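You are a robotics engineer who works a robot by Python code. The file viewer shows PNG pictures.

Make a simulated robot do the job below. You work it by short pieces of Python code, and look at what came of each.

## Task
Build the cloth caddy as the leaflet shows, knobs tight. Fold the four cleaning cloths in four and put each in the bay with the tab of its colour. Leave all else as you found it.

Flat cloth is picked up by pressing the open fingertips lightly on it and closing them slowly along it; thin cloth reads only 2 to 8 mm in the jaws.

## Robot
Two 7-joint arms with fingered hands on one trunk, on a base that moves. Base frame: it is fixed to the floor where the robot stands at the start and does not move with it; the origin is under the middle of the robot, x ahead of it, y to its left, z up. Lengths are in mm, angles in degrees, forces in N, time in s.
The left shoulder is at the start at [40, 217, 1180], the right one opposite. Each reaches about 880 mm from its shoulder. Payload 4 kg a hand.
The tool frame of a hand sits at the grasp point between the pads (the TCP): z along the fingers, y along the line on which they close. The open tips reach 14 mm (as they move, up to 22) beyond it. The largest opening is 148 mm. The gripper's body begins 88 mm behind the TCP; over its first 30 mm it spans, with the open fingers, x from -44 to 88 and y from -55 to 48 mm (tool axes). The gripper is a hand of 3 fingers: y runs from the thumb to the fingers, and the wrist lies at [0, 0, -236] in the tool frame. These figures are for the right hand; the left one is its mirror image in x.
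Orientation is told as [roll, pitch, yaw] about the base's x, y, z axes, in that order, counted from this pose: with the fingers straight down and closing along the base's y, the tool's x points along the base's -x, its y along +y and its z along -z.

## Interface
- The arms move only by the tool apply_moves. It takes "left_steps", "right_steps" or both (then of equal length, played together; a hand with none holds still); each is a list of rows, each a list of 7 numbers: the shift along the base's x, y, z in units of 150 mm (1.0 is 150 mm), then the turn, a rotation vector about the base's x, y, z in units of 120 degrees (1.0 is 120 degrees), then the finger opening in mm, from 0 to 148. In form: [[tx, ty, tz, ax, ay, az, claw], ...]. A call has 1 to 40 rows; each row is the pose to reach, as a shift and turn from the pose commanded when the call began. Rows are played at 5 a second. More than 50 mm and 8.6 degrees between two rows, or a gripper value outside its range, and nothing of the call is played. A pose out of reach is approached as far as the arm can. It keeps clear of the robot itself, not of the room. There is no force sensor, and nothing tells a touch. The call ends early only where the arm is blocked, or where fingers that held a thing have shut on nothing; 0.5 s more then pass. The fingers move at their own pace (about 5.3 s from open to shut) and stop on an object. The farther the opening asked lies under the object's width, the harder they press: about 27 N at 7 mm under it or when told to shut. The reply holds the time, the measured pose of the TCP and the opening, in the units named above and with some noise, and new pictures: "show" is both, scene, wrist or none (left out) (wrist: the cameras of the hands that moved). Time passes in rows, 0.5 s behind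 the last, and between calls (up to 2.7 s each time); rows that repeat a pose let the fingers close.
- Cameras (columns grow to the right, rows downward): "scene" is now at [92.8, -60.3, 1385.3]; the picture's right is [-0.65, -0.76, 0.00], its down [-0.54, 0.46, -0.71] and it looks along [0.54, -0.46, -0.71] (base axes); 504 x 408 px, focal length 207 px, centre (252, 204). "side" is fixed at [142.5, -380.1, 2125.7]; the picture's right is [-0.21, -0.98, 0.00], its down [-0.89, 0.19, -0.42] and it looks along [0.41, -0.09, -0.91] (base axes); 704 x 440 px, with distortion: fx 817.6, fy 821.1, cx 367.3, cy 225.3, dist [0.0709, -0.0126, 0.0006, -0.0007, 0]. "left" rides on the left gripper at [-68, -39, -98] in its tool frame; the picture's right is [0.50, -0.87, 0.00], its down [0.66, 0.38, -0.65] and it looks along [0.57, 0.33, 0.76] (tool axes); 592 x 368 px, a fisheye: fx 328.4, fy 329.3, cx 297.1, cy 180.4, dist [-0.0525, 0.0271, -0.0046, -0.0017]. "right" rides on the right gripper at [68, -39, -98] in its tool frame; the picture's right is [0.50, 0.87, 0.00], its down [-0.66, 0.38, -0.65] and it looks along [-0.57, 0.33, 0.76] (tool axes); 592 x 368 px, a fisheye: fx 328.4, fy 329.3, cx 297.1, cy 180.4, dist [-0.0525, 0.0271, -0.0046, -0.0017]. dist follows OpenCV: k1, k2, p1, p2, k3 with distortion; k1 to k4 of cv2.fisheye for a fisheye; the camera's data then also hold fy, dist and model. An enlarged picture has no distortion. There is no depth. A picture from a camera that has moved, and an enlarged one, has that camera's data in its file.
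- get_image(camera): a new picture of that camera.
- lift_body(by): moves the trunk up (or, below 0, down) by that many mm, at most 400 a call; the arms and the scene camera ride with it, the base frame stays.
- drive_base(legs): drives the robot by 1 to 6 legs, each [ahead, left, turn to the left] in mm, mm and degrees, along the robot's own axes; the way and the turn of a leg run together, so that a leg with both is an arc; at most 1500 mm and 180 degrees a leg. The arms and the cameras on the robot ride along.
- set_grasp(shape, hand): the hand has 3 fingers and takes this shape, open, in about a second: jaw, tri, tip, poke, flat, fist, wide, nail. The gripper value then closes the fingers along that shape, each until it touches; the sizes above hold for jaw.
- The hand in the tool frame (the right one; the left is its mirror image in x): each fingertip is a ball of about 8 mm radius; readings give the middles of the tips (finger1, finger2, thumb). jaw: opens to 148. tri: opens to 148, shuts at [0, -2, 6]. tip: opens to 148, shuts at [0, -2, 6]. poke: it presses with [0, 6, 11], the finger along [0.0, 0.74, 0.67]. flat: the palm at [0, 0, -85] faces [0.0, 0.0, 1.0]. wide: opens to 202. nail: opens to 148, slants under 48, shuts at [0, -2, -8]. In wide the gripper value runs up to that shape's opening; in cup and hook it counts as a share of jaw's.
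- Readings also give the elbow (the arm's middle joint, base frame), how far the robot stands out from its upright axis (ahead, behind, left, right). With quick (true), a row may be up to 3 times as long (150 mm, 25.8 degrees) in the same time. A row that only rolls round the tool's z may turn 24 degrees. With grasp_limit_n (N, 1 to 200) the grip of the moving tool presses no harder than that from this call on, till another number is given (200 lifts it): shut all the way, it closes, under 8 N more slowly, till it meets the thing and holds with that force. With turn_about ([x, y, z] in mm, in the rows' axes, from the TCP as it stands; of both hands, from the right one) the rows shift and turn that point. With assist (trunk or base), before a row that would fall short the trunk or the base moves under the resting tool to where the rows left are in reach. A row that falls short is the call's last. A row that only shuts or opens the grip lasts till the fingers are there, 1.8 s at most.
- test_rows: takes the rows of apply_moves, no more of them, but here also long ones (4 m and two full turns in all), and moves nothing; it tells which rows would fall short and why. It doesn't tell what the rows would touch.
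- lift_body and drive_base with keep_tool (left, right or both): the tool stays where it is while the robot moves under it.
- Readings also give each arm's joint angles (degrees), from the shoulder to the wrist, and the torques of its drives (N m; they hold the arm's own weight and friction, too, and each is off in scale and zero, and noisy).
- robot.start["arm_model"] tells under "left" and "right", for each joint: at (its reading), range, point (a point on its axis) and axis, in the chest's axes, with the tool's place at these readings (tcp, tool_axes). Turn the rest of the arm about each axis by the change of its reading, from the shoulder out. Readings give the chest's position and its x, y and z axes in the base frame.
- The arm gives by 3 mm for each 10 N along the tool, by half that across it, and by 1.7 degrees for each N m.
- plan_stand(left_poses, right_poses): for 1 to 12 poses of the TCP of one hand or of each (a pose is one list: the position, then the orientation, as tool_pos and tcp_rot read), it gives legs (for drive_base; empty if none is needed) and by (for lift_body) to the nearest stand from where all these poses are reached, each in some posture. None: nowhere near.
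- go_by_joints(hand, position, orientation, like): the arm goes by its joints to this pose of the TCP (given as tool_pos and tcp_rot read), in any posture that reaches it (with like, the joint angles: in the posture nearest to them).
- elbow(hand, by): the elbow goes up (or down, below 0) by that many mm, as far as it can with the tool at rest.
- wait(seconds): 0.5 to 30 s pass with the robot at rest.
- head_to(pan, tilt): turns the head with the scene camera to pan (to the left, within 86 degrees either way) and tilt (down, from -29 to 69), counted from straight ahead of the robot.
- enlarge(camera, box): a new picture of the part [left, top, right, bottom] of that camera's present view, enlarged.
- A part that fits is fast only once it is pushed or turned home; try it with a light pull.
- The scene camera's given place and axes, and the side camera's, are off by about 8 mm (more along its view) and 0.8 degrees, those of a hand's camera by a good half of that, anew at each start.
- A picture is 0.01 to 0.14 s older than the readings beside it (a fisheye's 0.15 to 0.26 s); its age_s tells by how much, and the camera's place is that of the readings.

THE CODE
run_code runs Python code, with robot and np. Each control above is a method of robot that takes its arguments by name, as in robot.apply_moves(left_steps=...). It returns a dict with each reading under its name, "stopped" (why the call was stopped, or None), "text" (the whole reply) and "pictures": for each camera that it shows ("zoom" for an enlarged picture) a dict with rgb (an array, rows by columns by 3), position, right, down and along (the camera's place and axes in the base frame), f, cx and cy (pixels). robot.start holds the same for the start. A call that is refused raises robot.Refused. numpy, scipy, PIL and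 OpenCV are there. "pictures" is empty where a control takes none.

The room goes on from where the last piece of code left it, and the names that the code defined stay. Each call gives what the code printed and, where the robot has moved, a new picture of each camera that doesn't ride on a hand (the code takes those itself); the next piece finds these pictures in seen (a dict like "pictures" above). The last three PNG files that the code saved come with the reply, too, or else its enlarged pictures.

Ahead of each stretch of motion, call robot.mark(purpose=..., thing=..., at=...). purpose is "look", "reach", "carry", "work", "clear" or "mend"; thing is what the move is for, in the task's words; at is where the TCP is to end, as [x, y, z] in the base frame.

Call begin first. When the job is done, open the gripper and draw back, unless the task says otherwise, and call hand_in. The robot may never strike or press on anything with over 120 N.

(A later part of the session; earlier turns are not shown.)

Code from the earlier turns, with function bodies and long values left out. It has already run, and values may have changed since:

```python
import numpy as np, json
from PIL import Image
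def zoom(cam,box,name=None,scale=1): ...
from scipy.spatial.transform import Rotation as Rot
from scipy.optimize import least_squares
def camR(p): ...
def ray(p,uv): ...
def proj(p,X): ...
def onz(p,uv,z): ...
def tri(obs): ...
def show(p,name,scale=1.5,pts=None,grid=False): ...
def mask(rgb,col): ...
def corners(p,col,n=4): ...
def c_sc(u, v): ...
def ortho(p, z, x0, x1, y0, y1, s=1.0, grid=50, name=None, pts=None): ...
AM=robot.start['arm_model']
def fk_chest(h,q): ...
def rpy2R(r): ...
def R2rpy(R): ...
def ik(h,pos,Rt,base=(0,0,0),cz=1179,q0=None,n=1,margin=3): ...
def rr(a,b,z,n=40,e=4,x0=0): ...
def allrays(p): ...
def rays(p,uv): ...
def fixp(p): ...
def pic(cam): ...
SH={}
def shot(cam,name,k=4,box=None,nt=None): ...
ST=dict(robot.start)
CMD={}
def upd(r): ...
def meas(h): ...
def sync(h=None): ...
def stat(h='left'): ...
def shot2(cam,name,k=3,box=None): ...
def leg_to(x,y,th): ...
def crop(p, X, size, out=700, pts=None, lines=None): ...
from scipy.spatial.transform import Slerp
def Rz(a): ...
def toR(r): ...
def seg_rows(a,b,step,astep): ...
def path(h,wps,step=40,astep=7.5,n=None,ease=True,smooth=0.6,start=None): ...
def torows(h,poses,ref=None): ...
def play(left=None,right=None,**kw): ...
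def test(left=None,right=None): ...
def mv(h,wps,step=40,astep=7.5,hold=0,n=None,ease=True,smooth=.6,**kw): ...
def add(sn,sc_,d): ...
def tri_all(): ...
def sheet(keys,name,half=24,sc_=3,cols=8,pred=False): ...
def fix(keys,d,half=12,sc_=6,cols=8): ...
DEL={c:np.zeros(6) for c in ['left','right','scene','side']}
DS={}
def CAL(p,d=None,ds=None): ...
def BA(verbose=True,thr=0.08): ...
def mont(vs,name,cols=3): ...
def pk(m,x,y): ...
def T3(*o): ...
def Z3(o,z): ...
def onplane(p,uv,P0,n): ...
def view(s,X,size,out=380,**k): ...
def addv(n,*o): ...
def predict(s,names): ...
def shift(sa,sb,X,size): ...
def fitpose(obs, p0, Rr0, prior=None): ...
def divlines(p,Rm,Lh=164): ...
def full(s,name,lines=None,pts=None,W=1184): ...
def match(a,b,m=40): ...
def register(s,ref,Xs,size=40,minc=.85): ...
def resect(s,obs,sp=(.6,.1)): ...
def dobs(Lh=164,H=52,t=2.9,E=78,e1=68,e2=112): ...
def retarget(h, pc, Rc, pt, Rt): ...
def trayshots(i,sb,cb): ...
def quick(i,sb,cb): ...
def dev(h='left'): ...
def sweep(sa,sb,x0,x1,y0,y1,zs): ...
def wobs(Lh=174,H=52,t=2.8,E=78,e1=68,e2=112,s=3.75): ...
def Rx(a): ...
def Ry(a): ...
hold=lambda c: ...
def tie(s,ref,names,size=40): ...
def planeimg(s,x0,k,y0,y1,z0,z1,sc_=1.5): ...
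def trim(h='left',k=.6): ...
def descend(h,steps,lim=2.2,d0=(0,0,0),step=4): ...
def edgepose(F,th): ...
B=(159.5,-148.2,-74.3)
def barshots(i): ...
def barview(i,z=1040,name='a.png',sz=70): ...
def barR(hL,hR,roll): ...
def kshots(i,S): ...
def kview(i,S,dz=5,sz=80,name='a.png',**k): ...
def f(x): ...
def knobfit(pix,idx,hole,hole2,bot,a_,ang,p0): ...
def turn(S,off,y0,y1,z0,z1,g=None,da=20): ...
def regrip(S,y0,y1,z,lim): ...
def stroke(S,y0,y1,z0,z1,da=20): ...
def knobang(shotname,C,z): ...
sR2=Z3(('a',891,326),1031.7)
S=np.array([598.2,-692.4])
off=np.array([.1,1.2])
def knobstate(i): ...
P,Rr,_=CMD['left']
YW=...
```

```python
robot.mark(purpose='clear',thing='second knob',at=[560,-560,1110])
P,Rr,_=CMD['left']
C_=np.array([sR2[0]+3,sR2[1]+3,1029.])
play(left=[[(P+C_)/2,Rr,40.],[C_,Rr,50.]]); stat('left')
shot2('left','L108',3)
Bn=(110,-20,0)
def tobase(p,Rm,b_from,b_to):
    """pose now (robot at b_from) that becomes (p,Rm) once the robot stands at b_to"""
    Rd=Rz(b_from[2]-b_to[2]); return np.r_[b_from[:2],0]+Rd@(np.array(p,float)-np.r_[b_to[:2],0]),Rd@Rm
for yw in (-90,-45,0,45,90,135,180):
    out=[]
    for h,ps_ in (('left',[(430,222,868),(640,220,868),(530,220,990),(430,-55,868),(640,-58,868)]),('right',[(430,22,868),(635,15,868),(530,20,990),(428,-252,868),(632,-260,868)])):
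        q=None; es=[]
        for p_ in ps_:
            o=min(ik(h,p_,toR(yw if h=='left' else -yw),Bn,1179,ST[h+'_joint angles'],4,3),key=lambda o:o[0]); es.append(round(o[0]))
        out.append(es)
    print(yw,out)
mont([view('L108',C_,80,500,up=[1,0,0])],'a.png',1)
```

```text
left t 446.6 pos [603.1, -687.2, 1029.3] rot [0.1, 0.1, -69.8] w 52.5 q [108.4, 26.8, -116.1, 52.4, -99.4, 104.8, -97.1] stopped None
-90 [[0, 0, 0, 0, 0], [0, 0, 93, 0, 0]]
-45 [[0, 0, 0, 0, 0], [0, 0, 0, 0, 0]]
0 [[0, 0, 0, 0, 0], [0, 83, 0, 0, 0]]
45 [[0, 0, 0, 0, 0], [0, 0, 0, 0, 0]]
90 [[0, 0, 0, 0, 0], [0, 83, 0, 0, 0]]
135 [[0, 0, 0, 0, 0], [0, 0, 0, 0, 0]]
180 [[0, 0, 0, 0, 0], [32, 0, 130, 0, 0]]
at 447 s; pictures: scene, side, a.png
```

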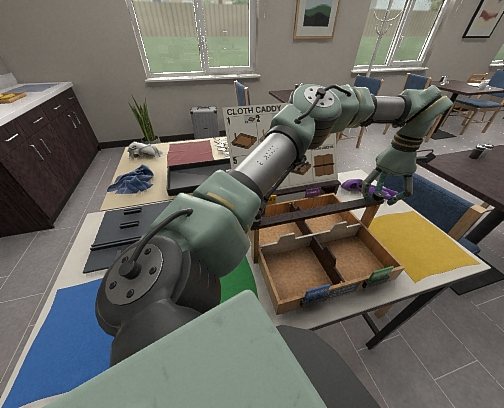

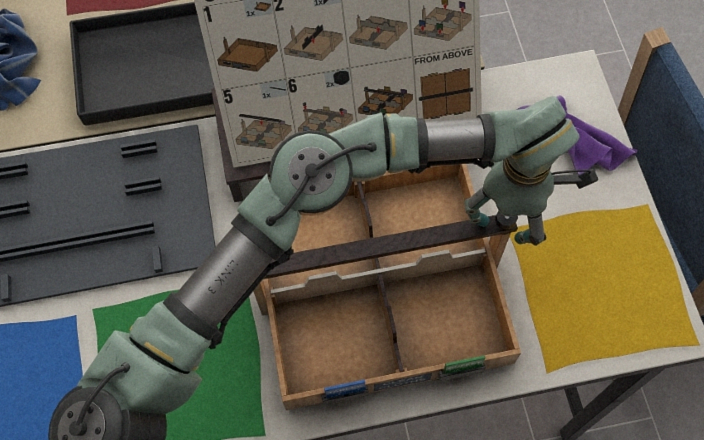

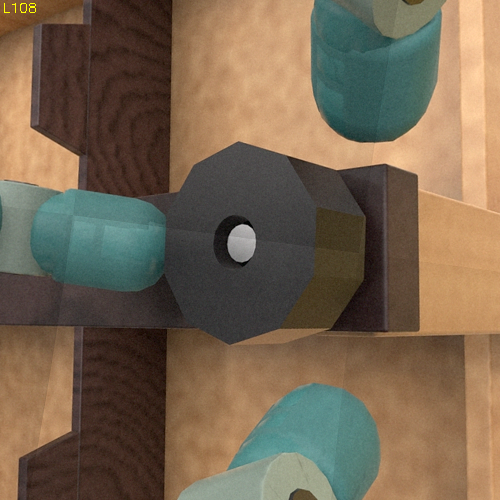

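```python
def ikpath(h,poses,base,cz,q0,verbose=False):
    q=np.array(q0,float); worst=0; out=[]
    rg=np.array(AM[h]['range'])
    for p_,R_ in poses:
        e,q,el=ik(h,p_,R_,base,cz,q,1,2); worst=max(worst,e); out.append((e,q.copy(),el))
        if verbose: print(np.round(p_),round(e,1),q.round(0),el.round(0))
    return worst,out
def lerp(a,b,n=6):
    sl=Slerp([0,1],Rot.from_matrix([a[1],b[1]])); return [(np.array(a[0])*(1-t)+np.array(b[0])*t,sl(t).as_matrix()) for t in np.linspace(0,1,n+1)[1:]]
for h,P1,yws in (('left',(440,200,1090),(-90,-135,-45,0)),('right',(440,20,1090),(-90,-45,-135,0))):
    cur=tobase(CMD[h][0],CMD[h][1],B,Bn)
    print(h,cur[0].round(),R2rpy(cur[1]))
    for yw in yws:
        y=P1[1]
        seq=lerp(cur,(P1,toR(yw)),8)+[(np.array(p_),toR(yw)) for p_ in [(435,y+10,980),(430,y+10,868),(530,y+10,990),(640,y+10,868)]]
        w,o=ikpath(h,seq,Bn,1179,ST[h+'_joint angles']); print(yw,round(w,1),[x[1].round(0).tolist() for x in (o[7],o[9],o[11])],o[9][2].round(0))
print(AM['right']['range'])
p=robot.enlarge(camera='side',box=[0,260,290,440])['pictures']['zoom']; Image.fromarray(p['rgb']).resize((1450,900),Image.BICUBIC).save('b.png')
```

```text
left [-350. -803. 1029.] [   0.     0.  -144.3]
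-90 494.9 [[143.0, 47.0, -124.0, 132.0, -85.0, 89.0, -136.0], [109.0, 47.0, -134.0, 140.0, -125.0, 72.0, -109.0], [99.0, 36.0, -121.0, 91.0, -104.0, 77.0, -150.0]] [ 407.  450. 1245.]
-135 494.9 [[140.0, 47.0, -119.0, 137.0, -90.0, 90.0, -170.0], [107.0, 48.0, -132.0, 140.0, -126.0, 74.0, -155.0], [113.0, 28.0, -145.0, 102.0, -97.0, 50.0, -170.0]] [ 405.  454. 1238.]
-45 494.9 [[139.0, 49.0, -119.0, 132.0, -88.0, 94.0, -91.0], [106.0, 49.0, -130.0, 140.0, -126.0, 76.0, -66.0], [99.0, 36.0, -119.0, 91.0, -105.0, 78.0, -105.0]] [ 403.  457. 1231.]
0 494.9 [[138.0, 49.0, -118.0, 132.0, -88.0, 94.0, -46.0], [106.0, 49.0, -130.0, 140.0, -126.0, 76.0, -21.0], [98.0, 37.0, -118.0, 91.0, -106.0, 79.0, -61.0]] [ 402.  458. 1230.]
right [-446.  -57. 1091.] [   0.     0.2 -148.8]
-90 317.0 [[-37.0, 145.0, 35.0, 142.0, 13.0, 5.0, 170.0], [-64.0, 145.0, 50.0, 140.0, 90.0, -39.0, 112.0], [-64.0, 145.0, 49.0, 119.0, 101.0, -35.0, 87.0]] [ 439. -427. 1301.]
-45 302.8 [[-56.0, 145.0, 72.0, 119.0, -65.0, 71.0, 170.0], [-64.0, 145.0, 42.0, 127.0, -59.0, 29.0, 170.0], [-64.0, 145.0, 46.0, 111.0, -67.0, 33.0, 170.0]] [ 439. -429. 1298.]
-135 358.3 [[-64.0, 145.0, 88.0, 131.0, 133.0, -75.0, 161.0], [-64.0, 145.0, 50.0, 140.0, 90.0, -39.0, 157.0], [-64.0, 145.0, 49.0, 119.0, 101.0, -35.0, 132.0]] [ 439. -427. 1301.]
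0 289.1 [[-64.0, 145.0, 88.0, 131.0, -89.0, 75.0, 165.0], [-64.0, 145.0, 51.0, 137.0, -99.0, 39.0, 170.0], [-64.0, 145.0, 49.0, 119.0, -97.0, 35.0, 160.0]] [ 439. -427. 1302.]
[[-66.0, 170.0], [-23.0, 147.0], [-147.0, 147.0], [2.0, 144.0], [-164.0, 164.0], [-164.0, 164.0], [-172.0, 172.0]]
at 447 s; pictures: b.png
```

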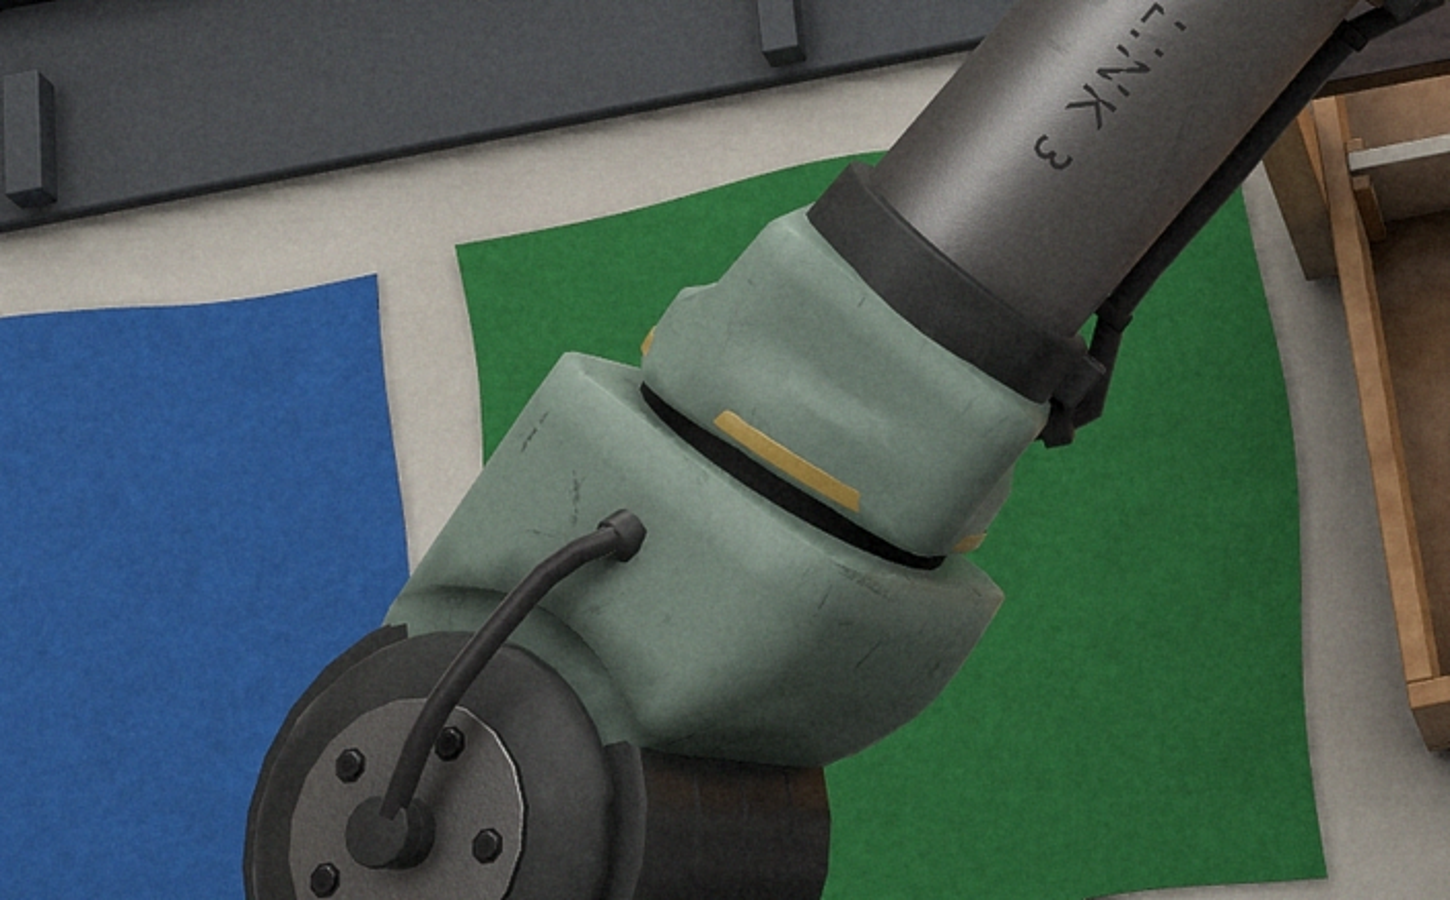

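```python
print(AM['left']['at'],AM['right']['at'])
for h,P1,yws in (('left',(440,200,1090),(-90,-45,0,45)),('right',(440,20,1090),(-90,-45,-135,0))):
    cur=tobase(CMD[h][0],CMD[h][1],Bn,B)
    print(h,cur[0].round(),R2rpy(cur[1]))
    for yw in yws:
        y=P1[1]
        seq=lerp(cur,(P1,toR(yw)),8)+[(np.array(p_),toR(yw)) for p_ in [(435,y+10,980),(430,y+10,868),(530,y+10,990),(640,y+10,868)]]
        w,o=ikpath(h,seq,Bn,1179,ST[h+'_joint angles']); print(yw,[round(x[0]) for x in o],[x[1].round(0).tolist() for x in (o[7],o[9],o[11])],o[9][2].round(0))
Image.new('RGB',(8,8)).save('t.png')
```

```text
[105.9, 7.59, -93.83, 93.28, -107.99, 105.67, -38.59] [-2.8, 125.34, 4.73, 120.94, -83.95, 87.57, 93.07]
left [ 749.  261. 1029.] [0.  0.  4.3]
-90 [0, 0, 0, 0, 0, 0, 0, 0, 0, 0, 0, 0] [[130.0, 51.0, -108.0, 132.0, -94.0, 103.0, -136.0], [99.0, 52.0, -121.0, 140.0, -129.0, 84.0, -116.0], [94.0, 38.0, -111.0, 91.0, -112.0, 85.0, -152.0]] [ 394.  469. 1203.]
-45 [0, 0, 0, 0, 0, 0, 0, 0, 0, 0, 0, 0] [[129.0, 51.0, -105.0, 132.0, -95.0, 104.0, -91.0], [98.0, 53.0, -119.0, 140.0, -129.0, 85.0, -72.0], [92.0, 39.0, -108.0, 91.0, -114.0, 88.0, -108.0]] [ 393.  471. 1197.]
0 [0, 0, 0, 0, 0, 0, 0, 0, 0, 0, 0, 0] [[127.0, 52.0, -103.0, 132.0, -96.0, 106.0, -46.0], [96.0, 53.0, -117.0, 140.0, -130.0, 87.0, -28.0], [93.0, 38.0, -109.0, 91.0, -113.0, 86.0, -63.0]] [ 391.  472. 1191.]
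45 [0, 0, 0, 0, 0, 0, 0, 0, 0, 0, 0, 0] [[124.0, 52.0, -100.0, 132.0, -97.0, 108.0, -2.0], [94.0, 54.0, -114.0, 140.0, -131.0, 89.0, 16.0], [91.0, 39.0, -106.0, 91.0, -116.0, 89.0, -19.0]] [ 389.  475. 1183.]
right [ 442. -426. 1091.] [ 0.   0.2 -0.2]
-90 [0, 0, 0, 20, 65, 111, 153, 184, 127, 165, 132, 196] [[-37.0, 145.0, 35.0, 142.0, 13.0, 5.0, 170.0], [-64.0, 145.0, 50.0, 140.0, 90.0, -39.0, 112.0], [-64.0, 145.0, 49.0, 119.0, 101.0, -35.0, 87.0]] [ 439. -427. 1301.]
-45 [0, 0, 0, 0, 16, 53, 96, 139, 159, 186, 150, 203] [[-56.0, 145.0, 72.0, 119.0, -65.0, 71.0, 170.0], [-64.0, 145.0, 42.0, 127.0, -59.0, 29.0, 170.0], [-64.0, 145.0, 46.0, 111.0, -67.0, 33.0, 170.0]] [ 439. -429. 1298.]
-135 [0, 0, 6, 58, 110, 150, 69, 106, 127, 165, 132, 196] [[-64.0, 145.0, 88.0, 131.0, 133.0, -75.0, 161.0], [-64.0, 145.0, 50.0, 140.0, 90.0, -39.0, 157.0], [-64.0, 145.0, 49.0, 119.0, 101.0, -35.0, 132.0]] [ 439. -427. 1301.]
0 [0, 0, 0, 0, 0, 33, 69, 106, 127, 166, 132, 196] [[-64.0, 145.0, 88.0, 131.0, -89.0, 75.0, 165.0], [-64.0, 145.0, 51.0, 137.0, -99.0, 39.0, 170.0], [-64.0, 145.0, 49.0, 119.0, -97.0, 35.0, 160.0]] [ 439. -427. 1302.]
at 447 s; pictures: t.png
```

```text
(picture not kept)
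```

```python
np.random.seed(1)
sols=[o for o in ik('right',(430,25,868),toR(-90),Bn,1179,None,40,3) if o[0]<1]
for e,q,el in sorted(sols,key=lambda o:o[1][0]): print(q.round(0),el.round(0))
Image.new('RGB',(8,8)).save('t.png')
```

```text
[  59.    4.  -74.  118.  131. -153.  169.] [ 468. -231.  998.]
[  68.    5.  -84.  118.  119. -130.  156.] [ 492. -242. 1049.]
[  71.    6.  -87.  118.  117. -123.  153.] [ 498. -243. 1067.]
[  74.    6.  -90.  118.  115. -118.  151.] [ 503. -244. 1082.]
[  78.    6.  -93.  118.  114. -111.  149.] [ 508. -243. 1103.]
[  78.    6.  -93.  118.  114. -111.  149.] [ 508. -243. 1104.]
[  88.    4. -103.  118.  110.  -94.  143.] [ 516. -234. 1162.]
[  90.    4. -105.  118. -124.   91.  -92.] [ 516. -231. 1174.]
[  93.    3. -108.  118.  109.  -87.  141.] [ 516. -227. 1189.]
[  94.    3. -109.  118.  109.  -84.  140.] [ 516. -224. 1196.]
[  95.    2. -111.  118. -118.   82.  -88.] [ 515. -221. 1204.]
[ 108.   -5. -124.  118. -104.   59.  -80.] [ 499. -182. 1278.]
[ 121.  -16. -137.  118.  112.  -34.  121.] [ 456. -117. 1343.]
[ 122.  -17. -138.  118.  112.  -32.  120.] [ 453. -113. 1346.]
[ 125.  -20. -141.  118.  -77.   26.  -79.] [ 438.  -93. 1357.]
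[ 125.  -20. -141.  118.  116.  -26.  114.] [ 438.  -93. 1357.]
[ 125.  -20. -141.  118.  116.  -26.  114.] [ 438.  -93. 1357.]
at 447 s; pictures: t.png
```

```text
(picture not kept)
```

```python
Lh=(np.array([440,205,1085.]),toR(105)); Rh=(np.array([440,10,1085.]),toR(75))
for h,(p_,R_),q0 in (('left',Lh,(124,52,-100,132,-97,108,60)),('right',Rh,(100,5,-100,118,-110,100,60))):
    y=p_[1]; seq=[(p_,R_)]+[(np.array(v),R_) for v in [(438,y+12,980),(438,y+14,868),(530,y+14,990),(640,y+10,868)]]
    w,o=ikpath(h,seq,Bn,1179,q0,True)
    if h=='right': likeR=o[0][1]
pl,Rl=tobase(*Lh,B,Bn); pr,Rr_=tobase(*Rh,B,Bn); print(pl,R2rpy(Rl),pr,R2rpy(Rr_))
```

```text
[ 440.  205. 1085.] 0.0 [ 124.   53. -101.  133.  -98.  108.   58.] [ 354.  471. 1312.]
[438. 217. 980.] 0.0 [ 111.   56. -107.  139. -112.   98.   66.] [ 365.  484. 1252.]
[438. 219. 868.] 0.0 [  95.   55. -115.  138. -130.   88.   73.] [ 382.  480. 1186.]
[530. 219. 990.] 0.0 [ 108.   51. -106.  119. -111.  101.   51.] [ 393.  461. 1252.]
[640. 215. 868.] 0.0 [  92.   39. -108.   91. -114.   87.   41.] [ 451.  405. 1182.]
[ 440.   10. 1085.] 0.0 [ 111.    9.  -85.  114. -102.  108.   86.] [ 490. -265. 1314.]
[438.  22. 980.] 0.0 [ 100.    6.  -93.  118. -114.  101.   95.] [ 511. -246. 1241.]
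[438.  24. 868.] 0.0 [  88.    5. -103.  117. -126.   94.   99.] [ 516. -238. 1161.]
[530.  24. 990.] 0.0 [ 100.    7.  -94.  100. -112.  103.   75.] [ 510. -254. 1244.]
[640.  20. 868.] 0.0 [  88.    3. -102.   72. -116.   93.   57.] [ 516. -223. 1162.]
[ 465.4 -405.  1085. ] [ 0.   0.  30.7] [ 277.68 -457.77 1085.  ] [0.  0.  0.7]
at 447 s; pictures: none, as the robot has not moved
```

```python
robot.mark(purpose='clear',thing='second knob',at=[465,-405,1085])
r=mv('left',[((601,-682,1070),toR(-68),50,20),((560,-590,1090),toR(-35),50),(pl,Rl,50)],step=40,astep=8)
robot.mark(purpose='reach',thing='blue cloth',at=[float(v) for v in pr])
try:
    r=upd(robot.go_by_joints(hand='right',position=[float(v) for v in pr],orientation=[float(v) for v in R2rpy(Rr_)],like=[float(v) for v in likeR])); sync(); stat('right'); print(r['stopped'],ST['right_elbow'])
except robot.Refused as e: print('refused',e)
print(CMD)
```

```text
left t 451.4 pos [465.5, -404.8, 1085.1] rot [0.1, 0.2, 30.7] w 50.5 q [121.2, 53.8, -95.6, 133.2, -99.7, 111.8, 57.7] stopped None
refused it found no way there; nothing moved
{'left': [array([ 465.4, -405. , 1085. ]), array([[-0.86, -0.51,  0.  ],
       [-0.51,  0.86,  0.  ],
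       [-0.  ,  0.  , -1.  ]]), 50.0], 'right': [array([-141.6, -578. , 1091.2]), array([[-0.27,  0.96, -0.  ],
       [ 0.96,  0.27,  0.  ],
       [ 0.  ,  0.  , -1.  ]]), 148.0]}
at 451 s; pictures: scene, side
```

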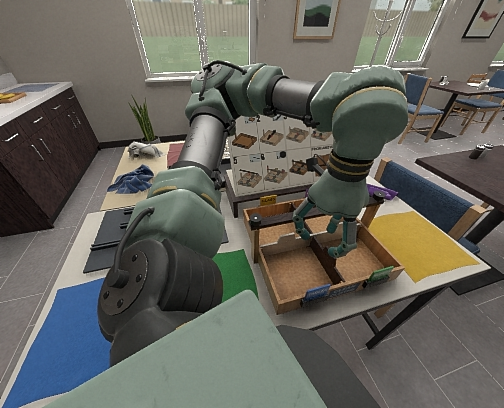

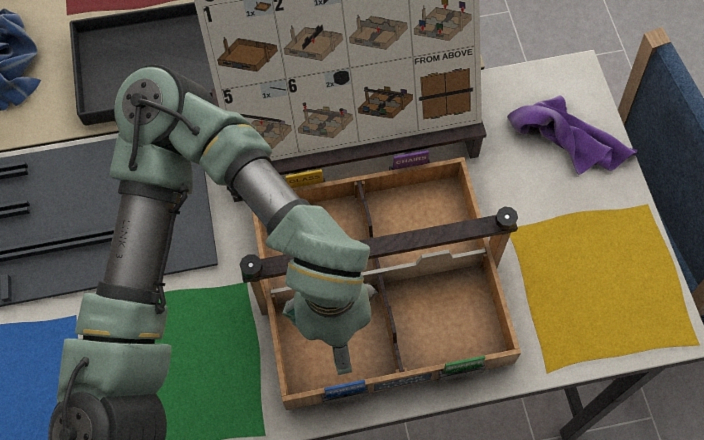

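```python
psr=path('right',[((100,-600,1090),toR(-35),100),(pr,Rr_,50)],40,7.5); test(right=psr)
# self-motion at the present pose
q=np.array(ST['right_joint angles']); p_,R_=meas('right')
for j1 in (20,40,60,80,100):
    q0=q.copy(); q0[0]=j1; q0[2]=q[2]-(j1-q[0])*.9
    e,q,el=ik('right',p_,R_,B,1179,q0,1,2); print(round(e,1),q.round(0),el.round(0))
w,o=ikpath('right',[(a,b) for a,b,c in psr[::2]+psr[-1:]],B,1179,q,True)
```

```text
test: right hand would fall short: row 10, 11, 12, 13, 14 (row 10: joint 1, 2 at its end (1 is at the shoulder); short by 38.0 mm and 6.0 degrees; another posture of the arm reaches the last pose; with assist the robot looks for a place from which the rows are in reach)
right fingertips at the last pose, as now bent (base frame): [[205.0, -417.0, 1080.0], [347.0, -415.0, 1080.0], [278.0, -539.0, 1080.0]]
0.0 [ -3. 129.   1. 120. -79.  82.  92.] [-298. -363. 1411.]
0.0 [ -3. 131.  -0. 120. -77.  80.  92.] [-293. -362. 1417.]
0.0 [ -3. 132.  -1. 120. -76.  79.  91.] [-288. -361. 1422.]
0.0 [ 107.   79.  -79.  120. -130.  146.   77.] [-352. -431. 1215.]
0.0 [ 102.   79.  -74.  120. -133.  148.   76.] [-351. -433. 1211.]
[-125. -579. 1091.] 0.0 [ 101.   76.  -73.  121. -131.  147.   78.] [-343. -447. 1213.]
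[ -59. -586. 1091.] 0.0 [  99.   66.  -70.  122. -128.  144.   80.] [-301. -498. 1218.]
[  17. -592. 1090.] 0.0 [  97.   53.  -70.  120. -128.  142.   80.] [-239. -549. 1223.]
[  91. -595. 1090.] 0.0 [  97.   41.  -71.  116. -127.  140.   76.] [-171. -584. 1229.]
[ 154. -557. 1088.] 0.0 [  96.   31.  -69.  117. -126.  138.   78.] [-105. -602. 1229.]
[ 213. -510. 1087.] 0.0 [  97.   19.  -69.  118. -124.  136.   79.] [ -33. -608. 1233.]
[ 265. -468. 1085.] 0.0 [  97.    9.  -70.  115. -124.  134.   77.] [  33. -600. 1237.]
[ 278. -458. 1085.] 0.0 [  97.    6.  -70.  114. -124.  134.   77.] [  50. -596. 1238.]
at 451 s; pictures: scene, side
```

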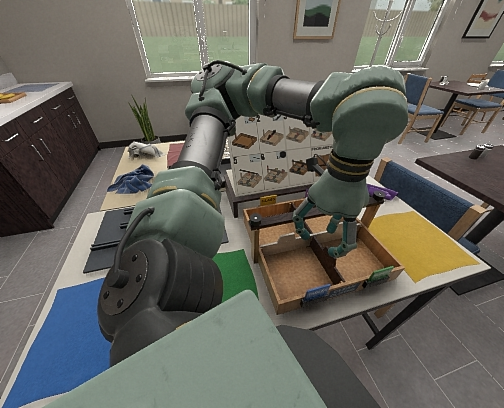

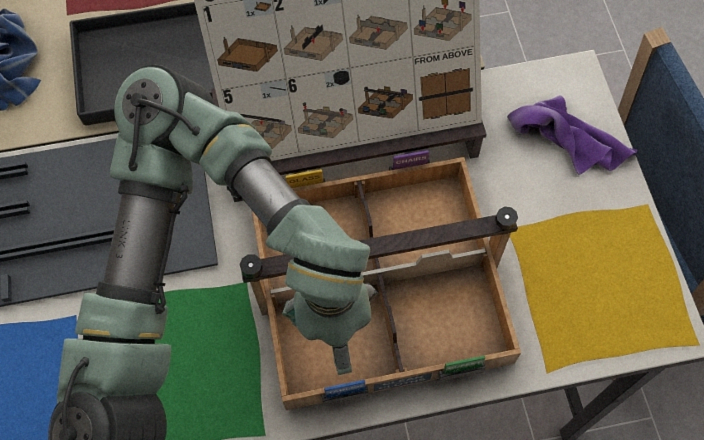

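```python
def selfmotion(h,p_,R_,base,cz,q,zs):
    Rb=Rz(base[2]); c=Rb@np.array([4.4,-2.2,0])+np.array([base[0],base[1],cz]); p=Rb.T@(p_-c); Rr=Rb.T@R_
    rg=np.array(AM[h]['range']); q=np.array(q,float)
    for z in zs:
        q0=q.copy()
        def f(q):
            t,Rm,J=fk_chest(h,q); return np.r_[t-p,200*Rot.from_matrix(Rm@Rr.T).as_rotvec(),.3*(J[3][2]+cz-z),.002*(q-q0)]
        s=least_squares(f,np.clip(q,rg[:,0]+2.1,rg[:,1]-2.1),bounds=(rg[:,0]+2,rg[:,1]-2)); q=s.x; print(z,np.linalg.norm(s.fun[:7]).round(1),q.round(0))
    return q
q=selfmotion('right',p_,R_,B,1179,ST['right_joint angles'],range(1380,1150,-20))
```

```text
1380 0.0 [ -4. 123.   7. 120. -86.  91.  93.]
1360 0.0 [ -5. 119.  12. 120. -91.  96.  93.]
1340 0.0 [ -7. 115.  17. 120. -95. 102.  93.]
1320 0.0 [ -11.  112.   23.  120. -100.  108.   92.]
1300 0.0 [ -15.  108.   31.  120. -105.  114.   91.]
1280 0.0 [ -23.  105.   41.  120. -109.  120.   89.]
1260 0.0 [ -34.  103.   55.  120. -115.  127.   87.]
1240 0.0 [ -50.  101.   74.  120. -121.  135.   83.]
1220 1.5 [ -64.  101.   90.  120. -126.  141.   80.]
1200 7.4 [ -64.  101.   90.  121. -126.  141.   80.]
1180 13.2 [ -64.  100.   90.  121. -126.  141.   80.]
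1160 19.1 [ -64.  100.   90.  121. -126.  140.   80.]
at 451 s; pictures: none, as the robot has not moved
```

```python
def fkw(h,q,base=B,cz=1179):
    Rb=Rz(base[2]); c=Rb@np.array([4.4,-2.2,0])+np.array([base[0],base[1],cz]); t,Rm,J=fk_chest(h,q); return Rb@t+c,Rb@Rm,[Rb@j+c for j in J]
def jdev(h,q0,q1):
    P=np.array([fkw(h,q0+(q1-q0)*t)[0] for t in np.linspace(0,1,21)]); a,b=P[0],P[-1]; u=b-a; L=np.linalg.norm(u)
    s=np.clip((P-a)@u/max(L*L,1e-6),0,1); return np.linalg.norm(P-(a+s[:,None]*u),axis=1).max().round(), (min(a[2],b[2])-P[:,2].min()).round(),P
q0=np.array(ST['right_joint angles'])
print(jdev('right',q0,likeR)[:2])
for tgt,yw_ in (((-140,-578,1091),-74),((-50,-590,1091),-50),((50,-590,1091),-35),((150,-560,1091),-20),((200,-520,1091),-10),((278,-458,1085),0.7)):
  for zel in (1200,1260,1320):
    e,q,el=ik('right',tgt,toR(yw_),B,1179,(100,50,-72,118,-128,140,78),1,2)
    import io,contextlib
    with contextlib.redirect_stdout(io.StringIO()): q=selfmotion('right',np.array(tgt,float),toR(yw_),B,1179,q,np.linspace(el[2],zel,4))
    print(tgt,zel,q.round(0),jdev('right',q0,q)[:2])
```

```text
(np.float64(84.0), np.float64(66.0))
(-140, -578, 1091) 1200 [  93.   78.  -62.  121. -138.  155.   71.] (np.float64(90.0), np.float64(35.0))
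(-140, -578, 1091) 1260 [ 145.   77. -124.  121. -115.  127.   87.] (np.float64(89.0), np.float64(64.0))
(-140, -578, 1091) 1320 [ 161.   71. -145.  120. -106.  116.   91.] (np.float64(85.0), np.float64(76.0))
(-50, -590, 1091) 1200 [  91.   63.  -61.  121. -138.  154.   63.] (np.float64(72.0), np.float64(54.0))
(-50, -590, 1091) 1260 [ 116.   65.  -93.  121. -115.  127.   79.] (np.float64(70.0), np.float64(61.0))
(-50, -590, 1091) 1320 [ 140.   62. -124.  121. -100.  108.   84.] (np.float64(78.0), np.float64(71.0))
(50, -590, 1091) 1200 [  91.   46.  -61.  119. -140.  155.   62.] (np.float64(79.0), np.float64(73.0))
(50, -590, 1091) 1260 [ 107.   49.  -83.  119. -115.  127.   78.] (np.float64(74.0), np.float64(69.0))
(50, -590, 1091) 1320 [ 123.   49. -105.  119. -100.  108.   84.] (np.float64(75.0), np.float64(70.0))
(150, -560, 1091) 1200 [  91.   29.  -61.  117. -141.  155.   61.] (np.float64(94.0), np.float64(90.0))
(150, -560, 1091) 1260 [ 103.   33.  -78.  117. -116.  127.   78.] (np.float64(81.0), np.float64(77.0))
(150, -560, 1091) 1320 [ 116.   33.  -95.  117. -101.  108.   84.] (np.float64(74.0), np.float64(70.0))
(200, -520, 1091) 1200 [  91.   19.  -61.  118. -141.  155.   62.] (np.float64(100.0), np.float64(96.0))
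(200, -520, 1091) 1260 [ 102.   23.  -75.  118. -116.  127.   78.] (np.float64(83.0), np.float64(79.0))
(200, -520, 1091) 1320 [ 114.   25.  -90.  118. -101.  108.   84.] (np.float64(74.0), np.float64(69.0))
(278, -458, 1085) 1200 [  91.    3.  -63.  114. -141.  152.   66.] (np.float64(114.0), np.float64(102.0))
(278, -458, 1085) 1260 [ 101.    7.  -74.  114. -117.  126.   81.] (np.float64(95.0), np.float64(80.0))
(278, -458, 1085) 1320 [ 112.    9.  -86.  114. -101.  106.   87.] (np.float64(83.0), np.float64(64.0))
at 451 s; pictures: none, as the robot has not moved
```

```python
for z in (1110,1130,1150,1170):
    tgt=np.array([270,-465,z],float); e,q,el=ik('right',tgt,Rr_,B,1179,likeR,1,2); dv,sk,P=jdev('right',q0,q); print(z,round(e,1),q.round(0),el.round(0),dv,sk)
    if sk<=38: break
try:
    r=upd(robot.go_by_joints(hand='right',position=[float(v) for v in tgt],orientation=[float(v) for v in R2rpy(Rr_)],like=[float(v) for v in q])); sync(); stat('right'); print(r['stopped'],ST['right_elbow'])
except robot.Refused as e: print('refused',e)
```

```text
1110 0.0 [ 113.   11.  -84.  113. -100.  110.   83.] [  14. -576. 1330.] 81.0 66.0
1130 0.0 [116.  11. -83. 111. -99. 112.  80.] [  12. -570. 1343.] 81.0 58.0
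1150 0.0 [118.  11. -82. 108. -97. 114.  78.] [  10. -564. 1355.] 81.0 51.0
1170 0.0 [120.  11. -81. 106. -96. 116.  75.] [   9. -557. 1368.] 82.0 45.0
refused it found no way there; nothing moved
at 451 s; pictures: scene, side
```

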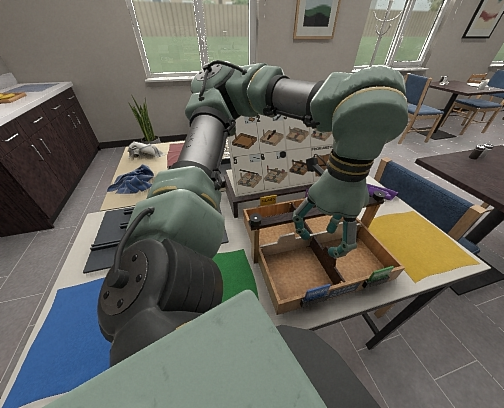

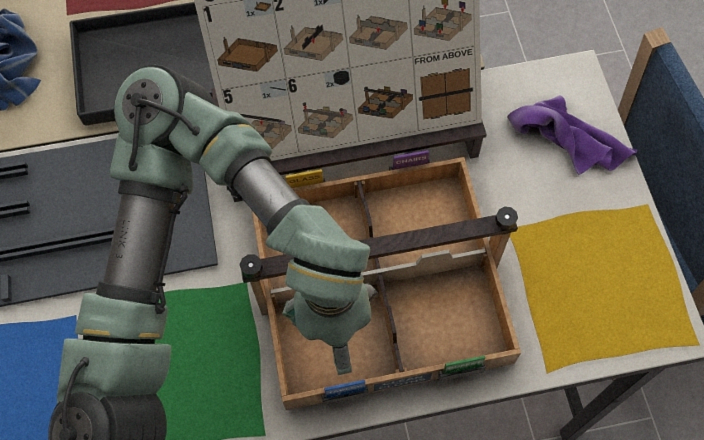

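```python
done=False
for tgt,yw_ in (((200,-530,1170),-10),((120,-580,1170),-25),((20,-590,1160),-40),((-80,-585,1140),-60),((-140,-578,1120),-74)):
    tgt=np.array(tgt,float); e,q,el=ik('right',tgt,toR(yw_),B,1179,(100,40,-70,112,-120,135,75),1,2); dv,sk,P=jdev('right',q0,q); print(tgt,round(e,1),q.round(0),el.round(0),dv,sk)
    try:
        r=upd(robot.go_by_joints(hand='right',position=[float(v) for v in tgt],orientation=[0.,0.,float(yw_)],like=[float(v) for v in q])); sync(); stat('right'); print(r['stopped'],ST['right_elbow']); done=True; break
    except robot.Refused as e: print('refused',e)
```

```text
[ 200. -530. 1170.] 0.0 [ 110.   22.  -71.  108. -116.  138.   66.] [ -55. -588. 1308.] 78.0 55.0
refused it found no way there; nothing moved
[ 120. -580. 1170.] 0.0 [ 111.   35.  -75.  108. -118.  141.   66.] [-139. -576. 1301.] 71.0 53.0
refused it found no way there; nothing moved
[  20. -590. 1160.] 0.0 [ 112.   51.  -77.  113. -121.  145.   67.] [-231. -540. 1283.] 55.0 45.0
right t 456.8 pos [19.9, -591.1, 1159.1] rot [0.2, 0.0, -40.2] w 148.0 q [113.1, 51.0, -77.1, 113.1, -120.5, 144.7, 67.1] stopped None
None [-232.0, -536.0, 1283.0]
at 457 s; pictures: scene, side
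```

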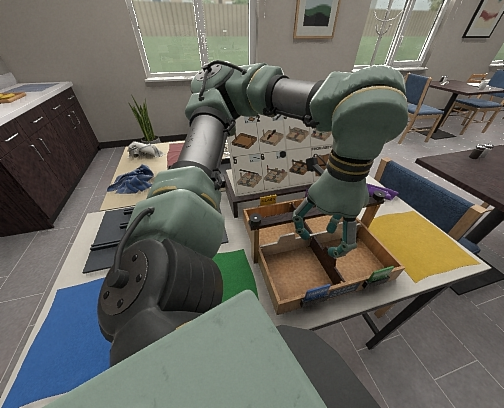

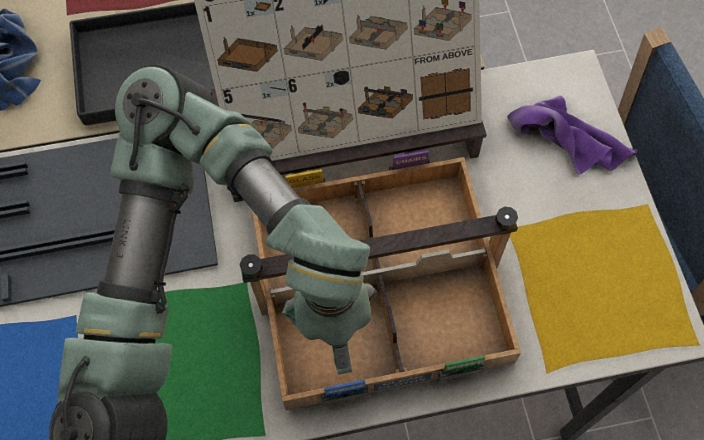

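```python
robot.mark(purpose='reach',thing='blue cloth',at=[438,219,868])
lg=leg_to(110,-20,0); print(lg)
r=upd(robot.drive_base(legs=[lg])); print(r['stopped'],ST['robot x, y, heading']); sync()
r=upd(robot.head_to(pan=5,tilt=52)); sync()
stat('left'); stat('right'); print(ST['left_elbow'],ST['right_elbow'],ST['chest position'])
shot2('scene','sc110',3); shot2('left','L110',2); shot2('right','R110',2)
full('sc110','a.png'); full('L110','b.png',W=888); full('R110','c.png',W=888)
```

```text
[-125.48427567760586, 77.61464110353614, 74.3]
stopped in leg 1: the robot was blocked; the commanded pose is now the measured one [166.1, -99.1, -48.6]
left t 463.6 pos [549.7, -195.3, 1085.5] rot [0.0, 0.2, 56.5] w 50.5 q [121.2, 53.8, -95.3, 133.3, -99.6, 112.0, 57.8] stopped None
right t 463.6 pos [229.4, -556.7, 1159.9] rot [0.2, -0.1, -14.4] w 148.0 q [113.2, 51.0, -77.1, 113.1, -120.4, 144.8, 67.2] stopped None
[697.0, 44.0, 1299.0] [-20.0, -617.0, 1283.0] [165.6, -99.7, 1176.5]
at 464 s; pictures: scene, side, a.png, b.png, c.png
```

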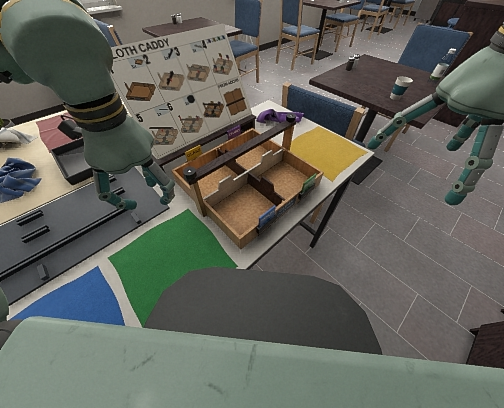

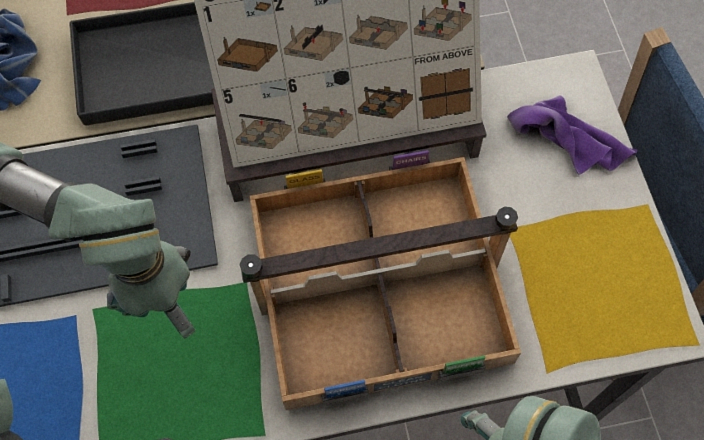

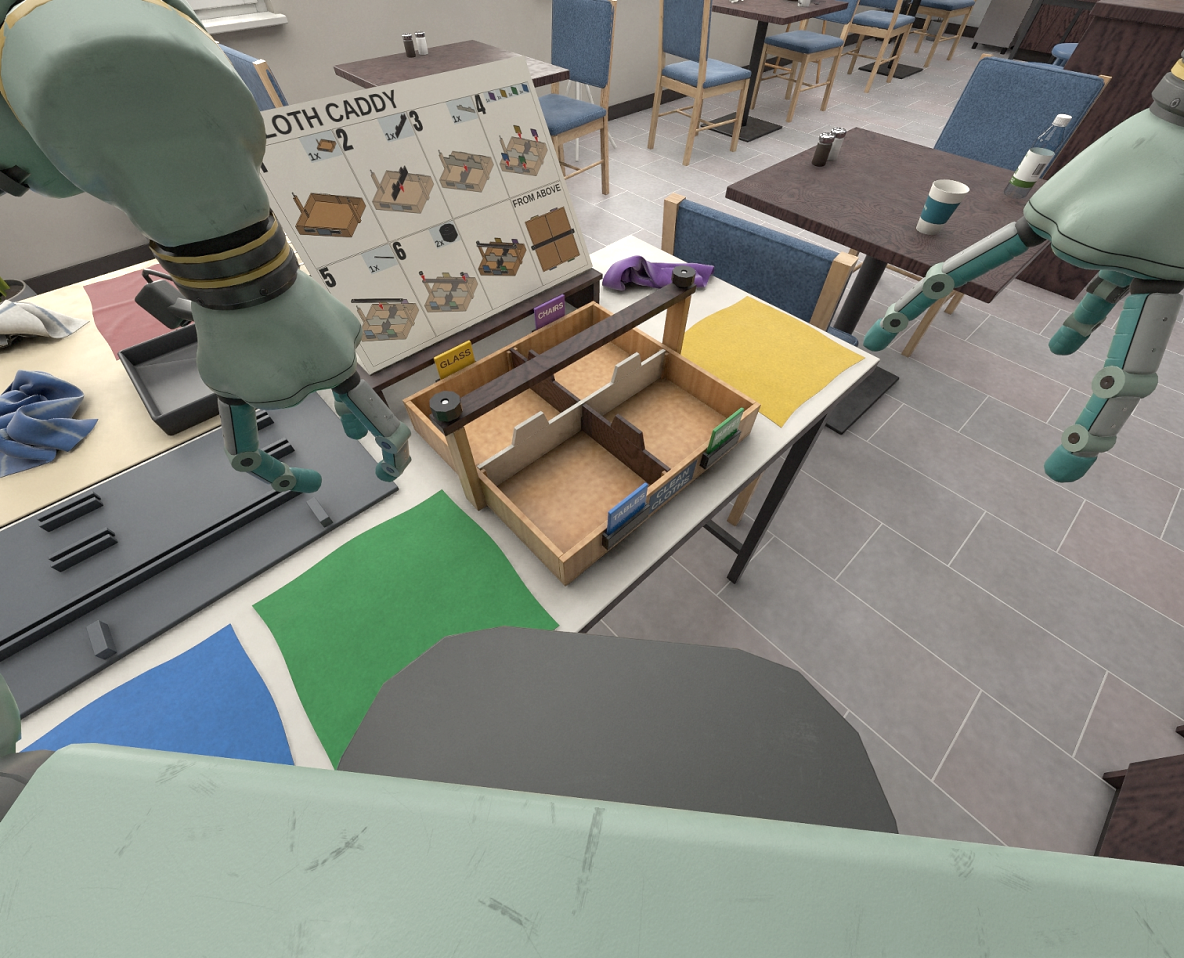

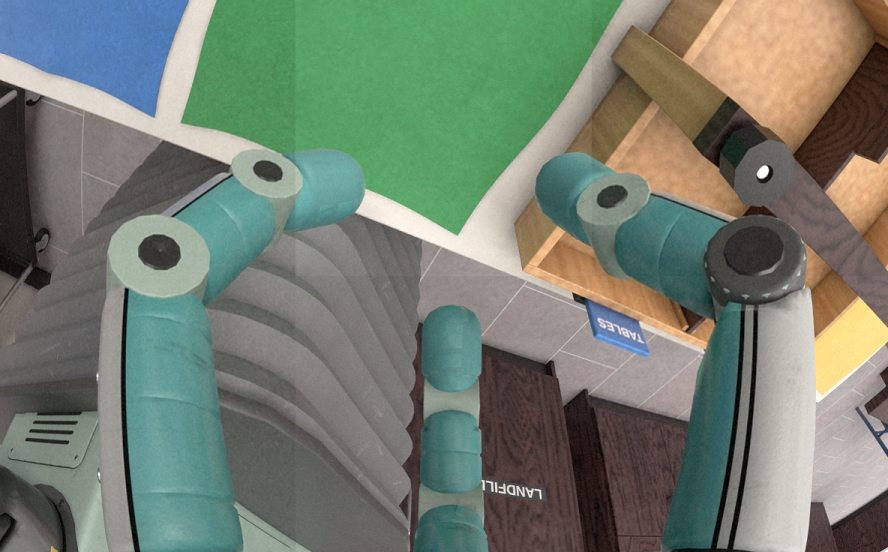

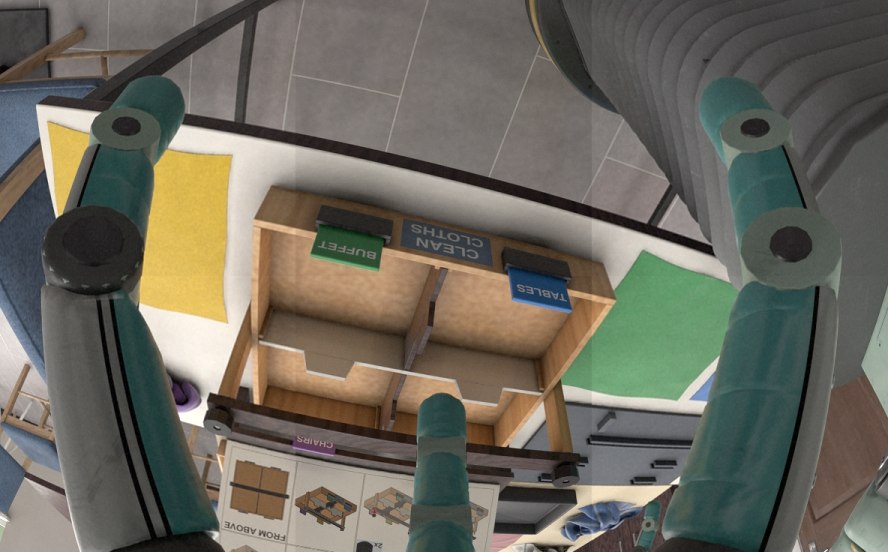

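```python
shot2('side','sdU',3,[0,120,704,440])
for nm,X in (('board',[760,-150,865]),('yellow',[650,-975,853]),('table corner',[975,-990,852])): print(nm,shift('side0','sdU',np.array(X,float),70))
def legs_to(pts):
    bx,by,bh=ST['robot x, y, heading']; out=[]
    for x,y,th in pts:
        d=Rot.from_euler('z',-bh,degrees=True).apply([x-bx,y-by,0]); w=np.radians(th-bh)
        v=d if abs(w)<1e-4 else Rot.from_euler('z',-w/2).apply(d)/(np.sin(w/2)/(w/2))
        out.append([float(v[0]),float(v[1]),float(th-bh)])
        tr=[]
        for t in np.linspace(0,1,6):
            dd=v*t if abs(w)<1e-4 else Rot.from_euler('z',w*t/2).apply(v*t)*(np.sinc(w*t/2/np.pi))
            tr.append((np.array([bx,by])+Rot.from_euler('z',bh,degrees=True).apply(dd)[:2]).round().tolist())
        print(tr); bx,by,bh=x,y,th
    return out
lg=legs_to([(105,-70,-48.6),(80,-20,0)]); print(lg)
robot.mark(purpose='reach',thing='blue cloth',at=[438,219,868])
r=upd(robot.drive_base(legs=lg)); print(r['stopped'],ST['robot x, y, heading']); sync()
stat('left'); stat('right'); print(ST['left_elbow'],ST['right_elbow'],ST['chest position'])
shot2('scene','sc111',3); full('sc111','a.png')
```

```text
board [10.48, 0.9, 0.48]
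yellow [-0.07, -0.03, 1.0]
table corner [-0.07, -0.3, 0.99]
[[166.0, -99.0], [154.0, -93.0], [142.0, -87.0], [129.0, -82.0], [117.0, -76.0], [105.0, -70.0]]
[[105.0, -70.0], [104.0, -59.0], [100.0, -48.0], [95.0, -37.0], [88.0, -28.0], [80.0, -20.0]]
[[-62.234387097521505, -26.587611073502817, 0.0], [-44.68851596367563, 36.36265589802346, 48.6]]
None [74.4, -18.8, 0.7]
left t 467.1 pos [403.8, 211.7, 1085.4] rot [0.1, 0.2, 105.9] w 50.5 q [121.2, 53.8, -95.2, 133.4, -99.6, 112.0, 57.9] stopped None
right t 467.1 pos [469.6, -266.8, 1159.7] rot [0.2, 0.0, 35.0] w 148.0 q [113.2, 51.0, -77.0, 113.2, -120.4, 144.8, 67.2] stopped None
[318.0, 479.0, 1299.0] [352.0, -496.0, 1283.0] [81.5, -17.6, 1176.5]
at 467 s; pictures: scene, side, a.png
```

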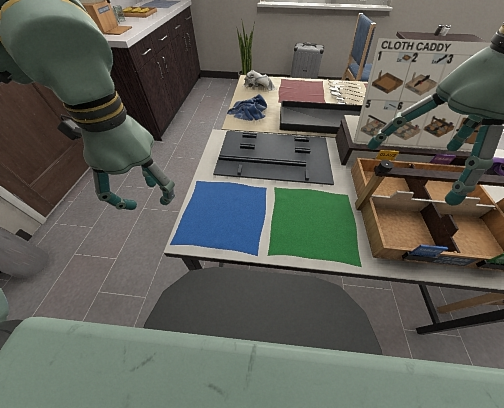

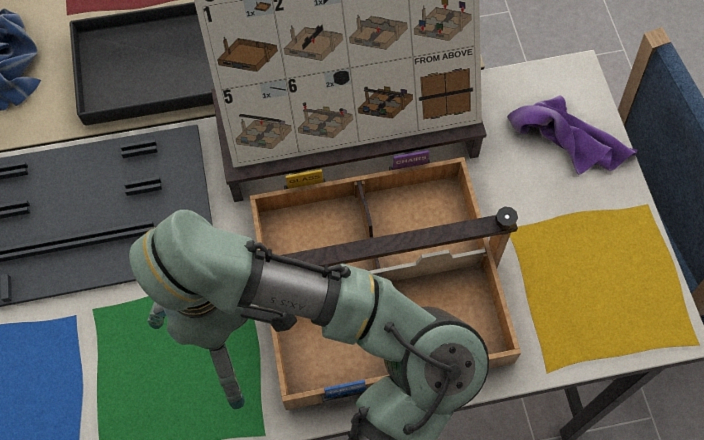

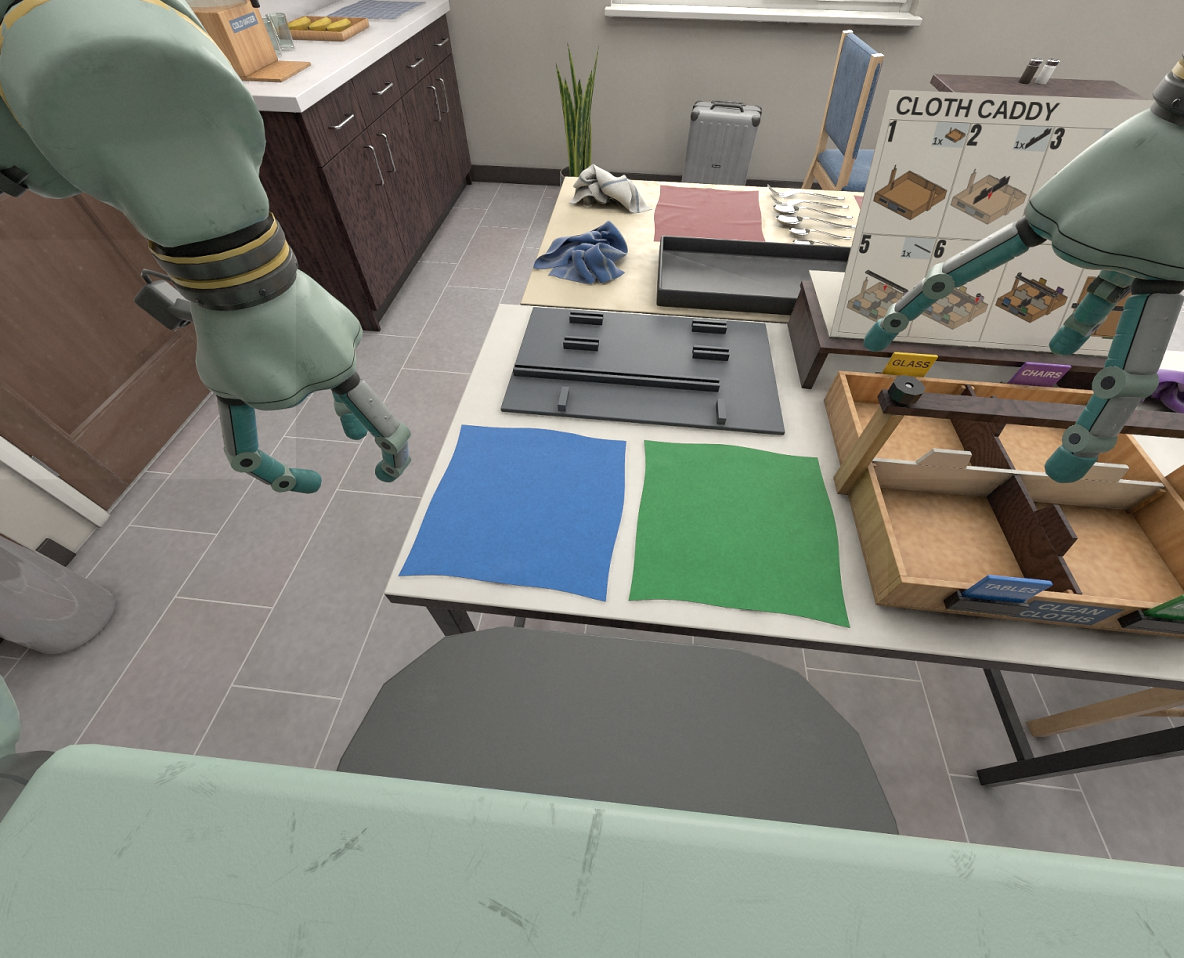

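```python
B=(74.4,-18.8,0.7); Bn=B
shot2('scene','sc112',6,[150,160,380,280])
o=ortho(CAL(SH['sc112']),854,370,710,-330,280,2.6,20,'a.png')
print(DEL)
```

```text
{'left': array([-0.93, -2.4 ,  3.65, -0.16, -0.14,  0.07]), 'right': array([ 1.52,  2.9 ,  2.05,  0.28, -0.05, -0.27]), 'scene': array([ -4.07,   1.93, -14.28,  -0.06,   0.04,  -0.77]), 'side': array([-7.42,  1.07,  4.91, -0.08,  0.13, -0.39])}
at 467 s; pictures: a.png
```

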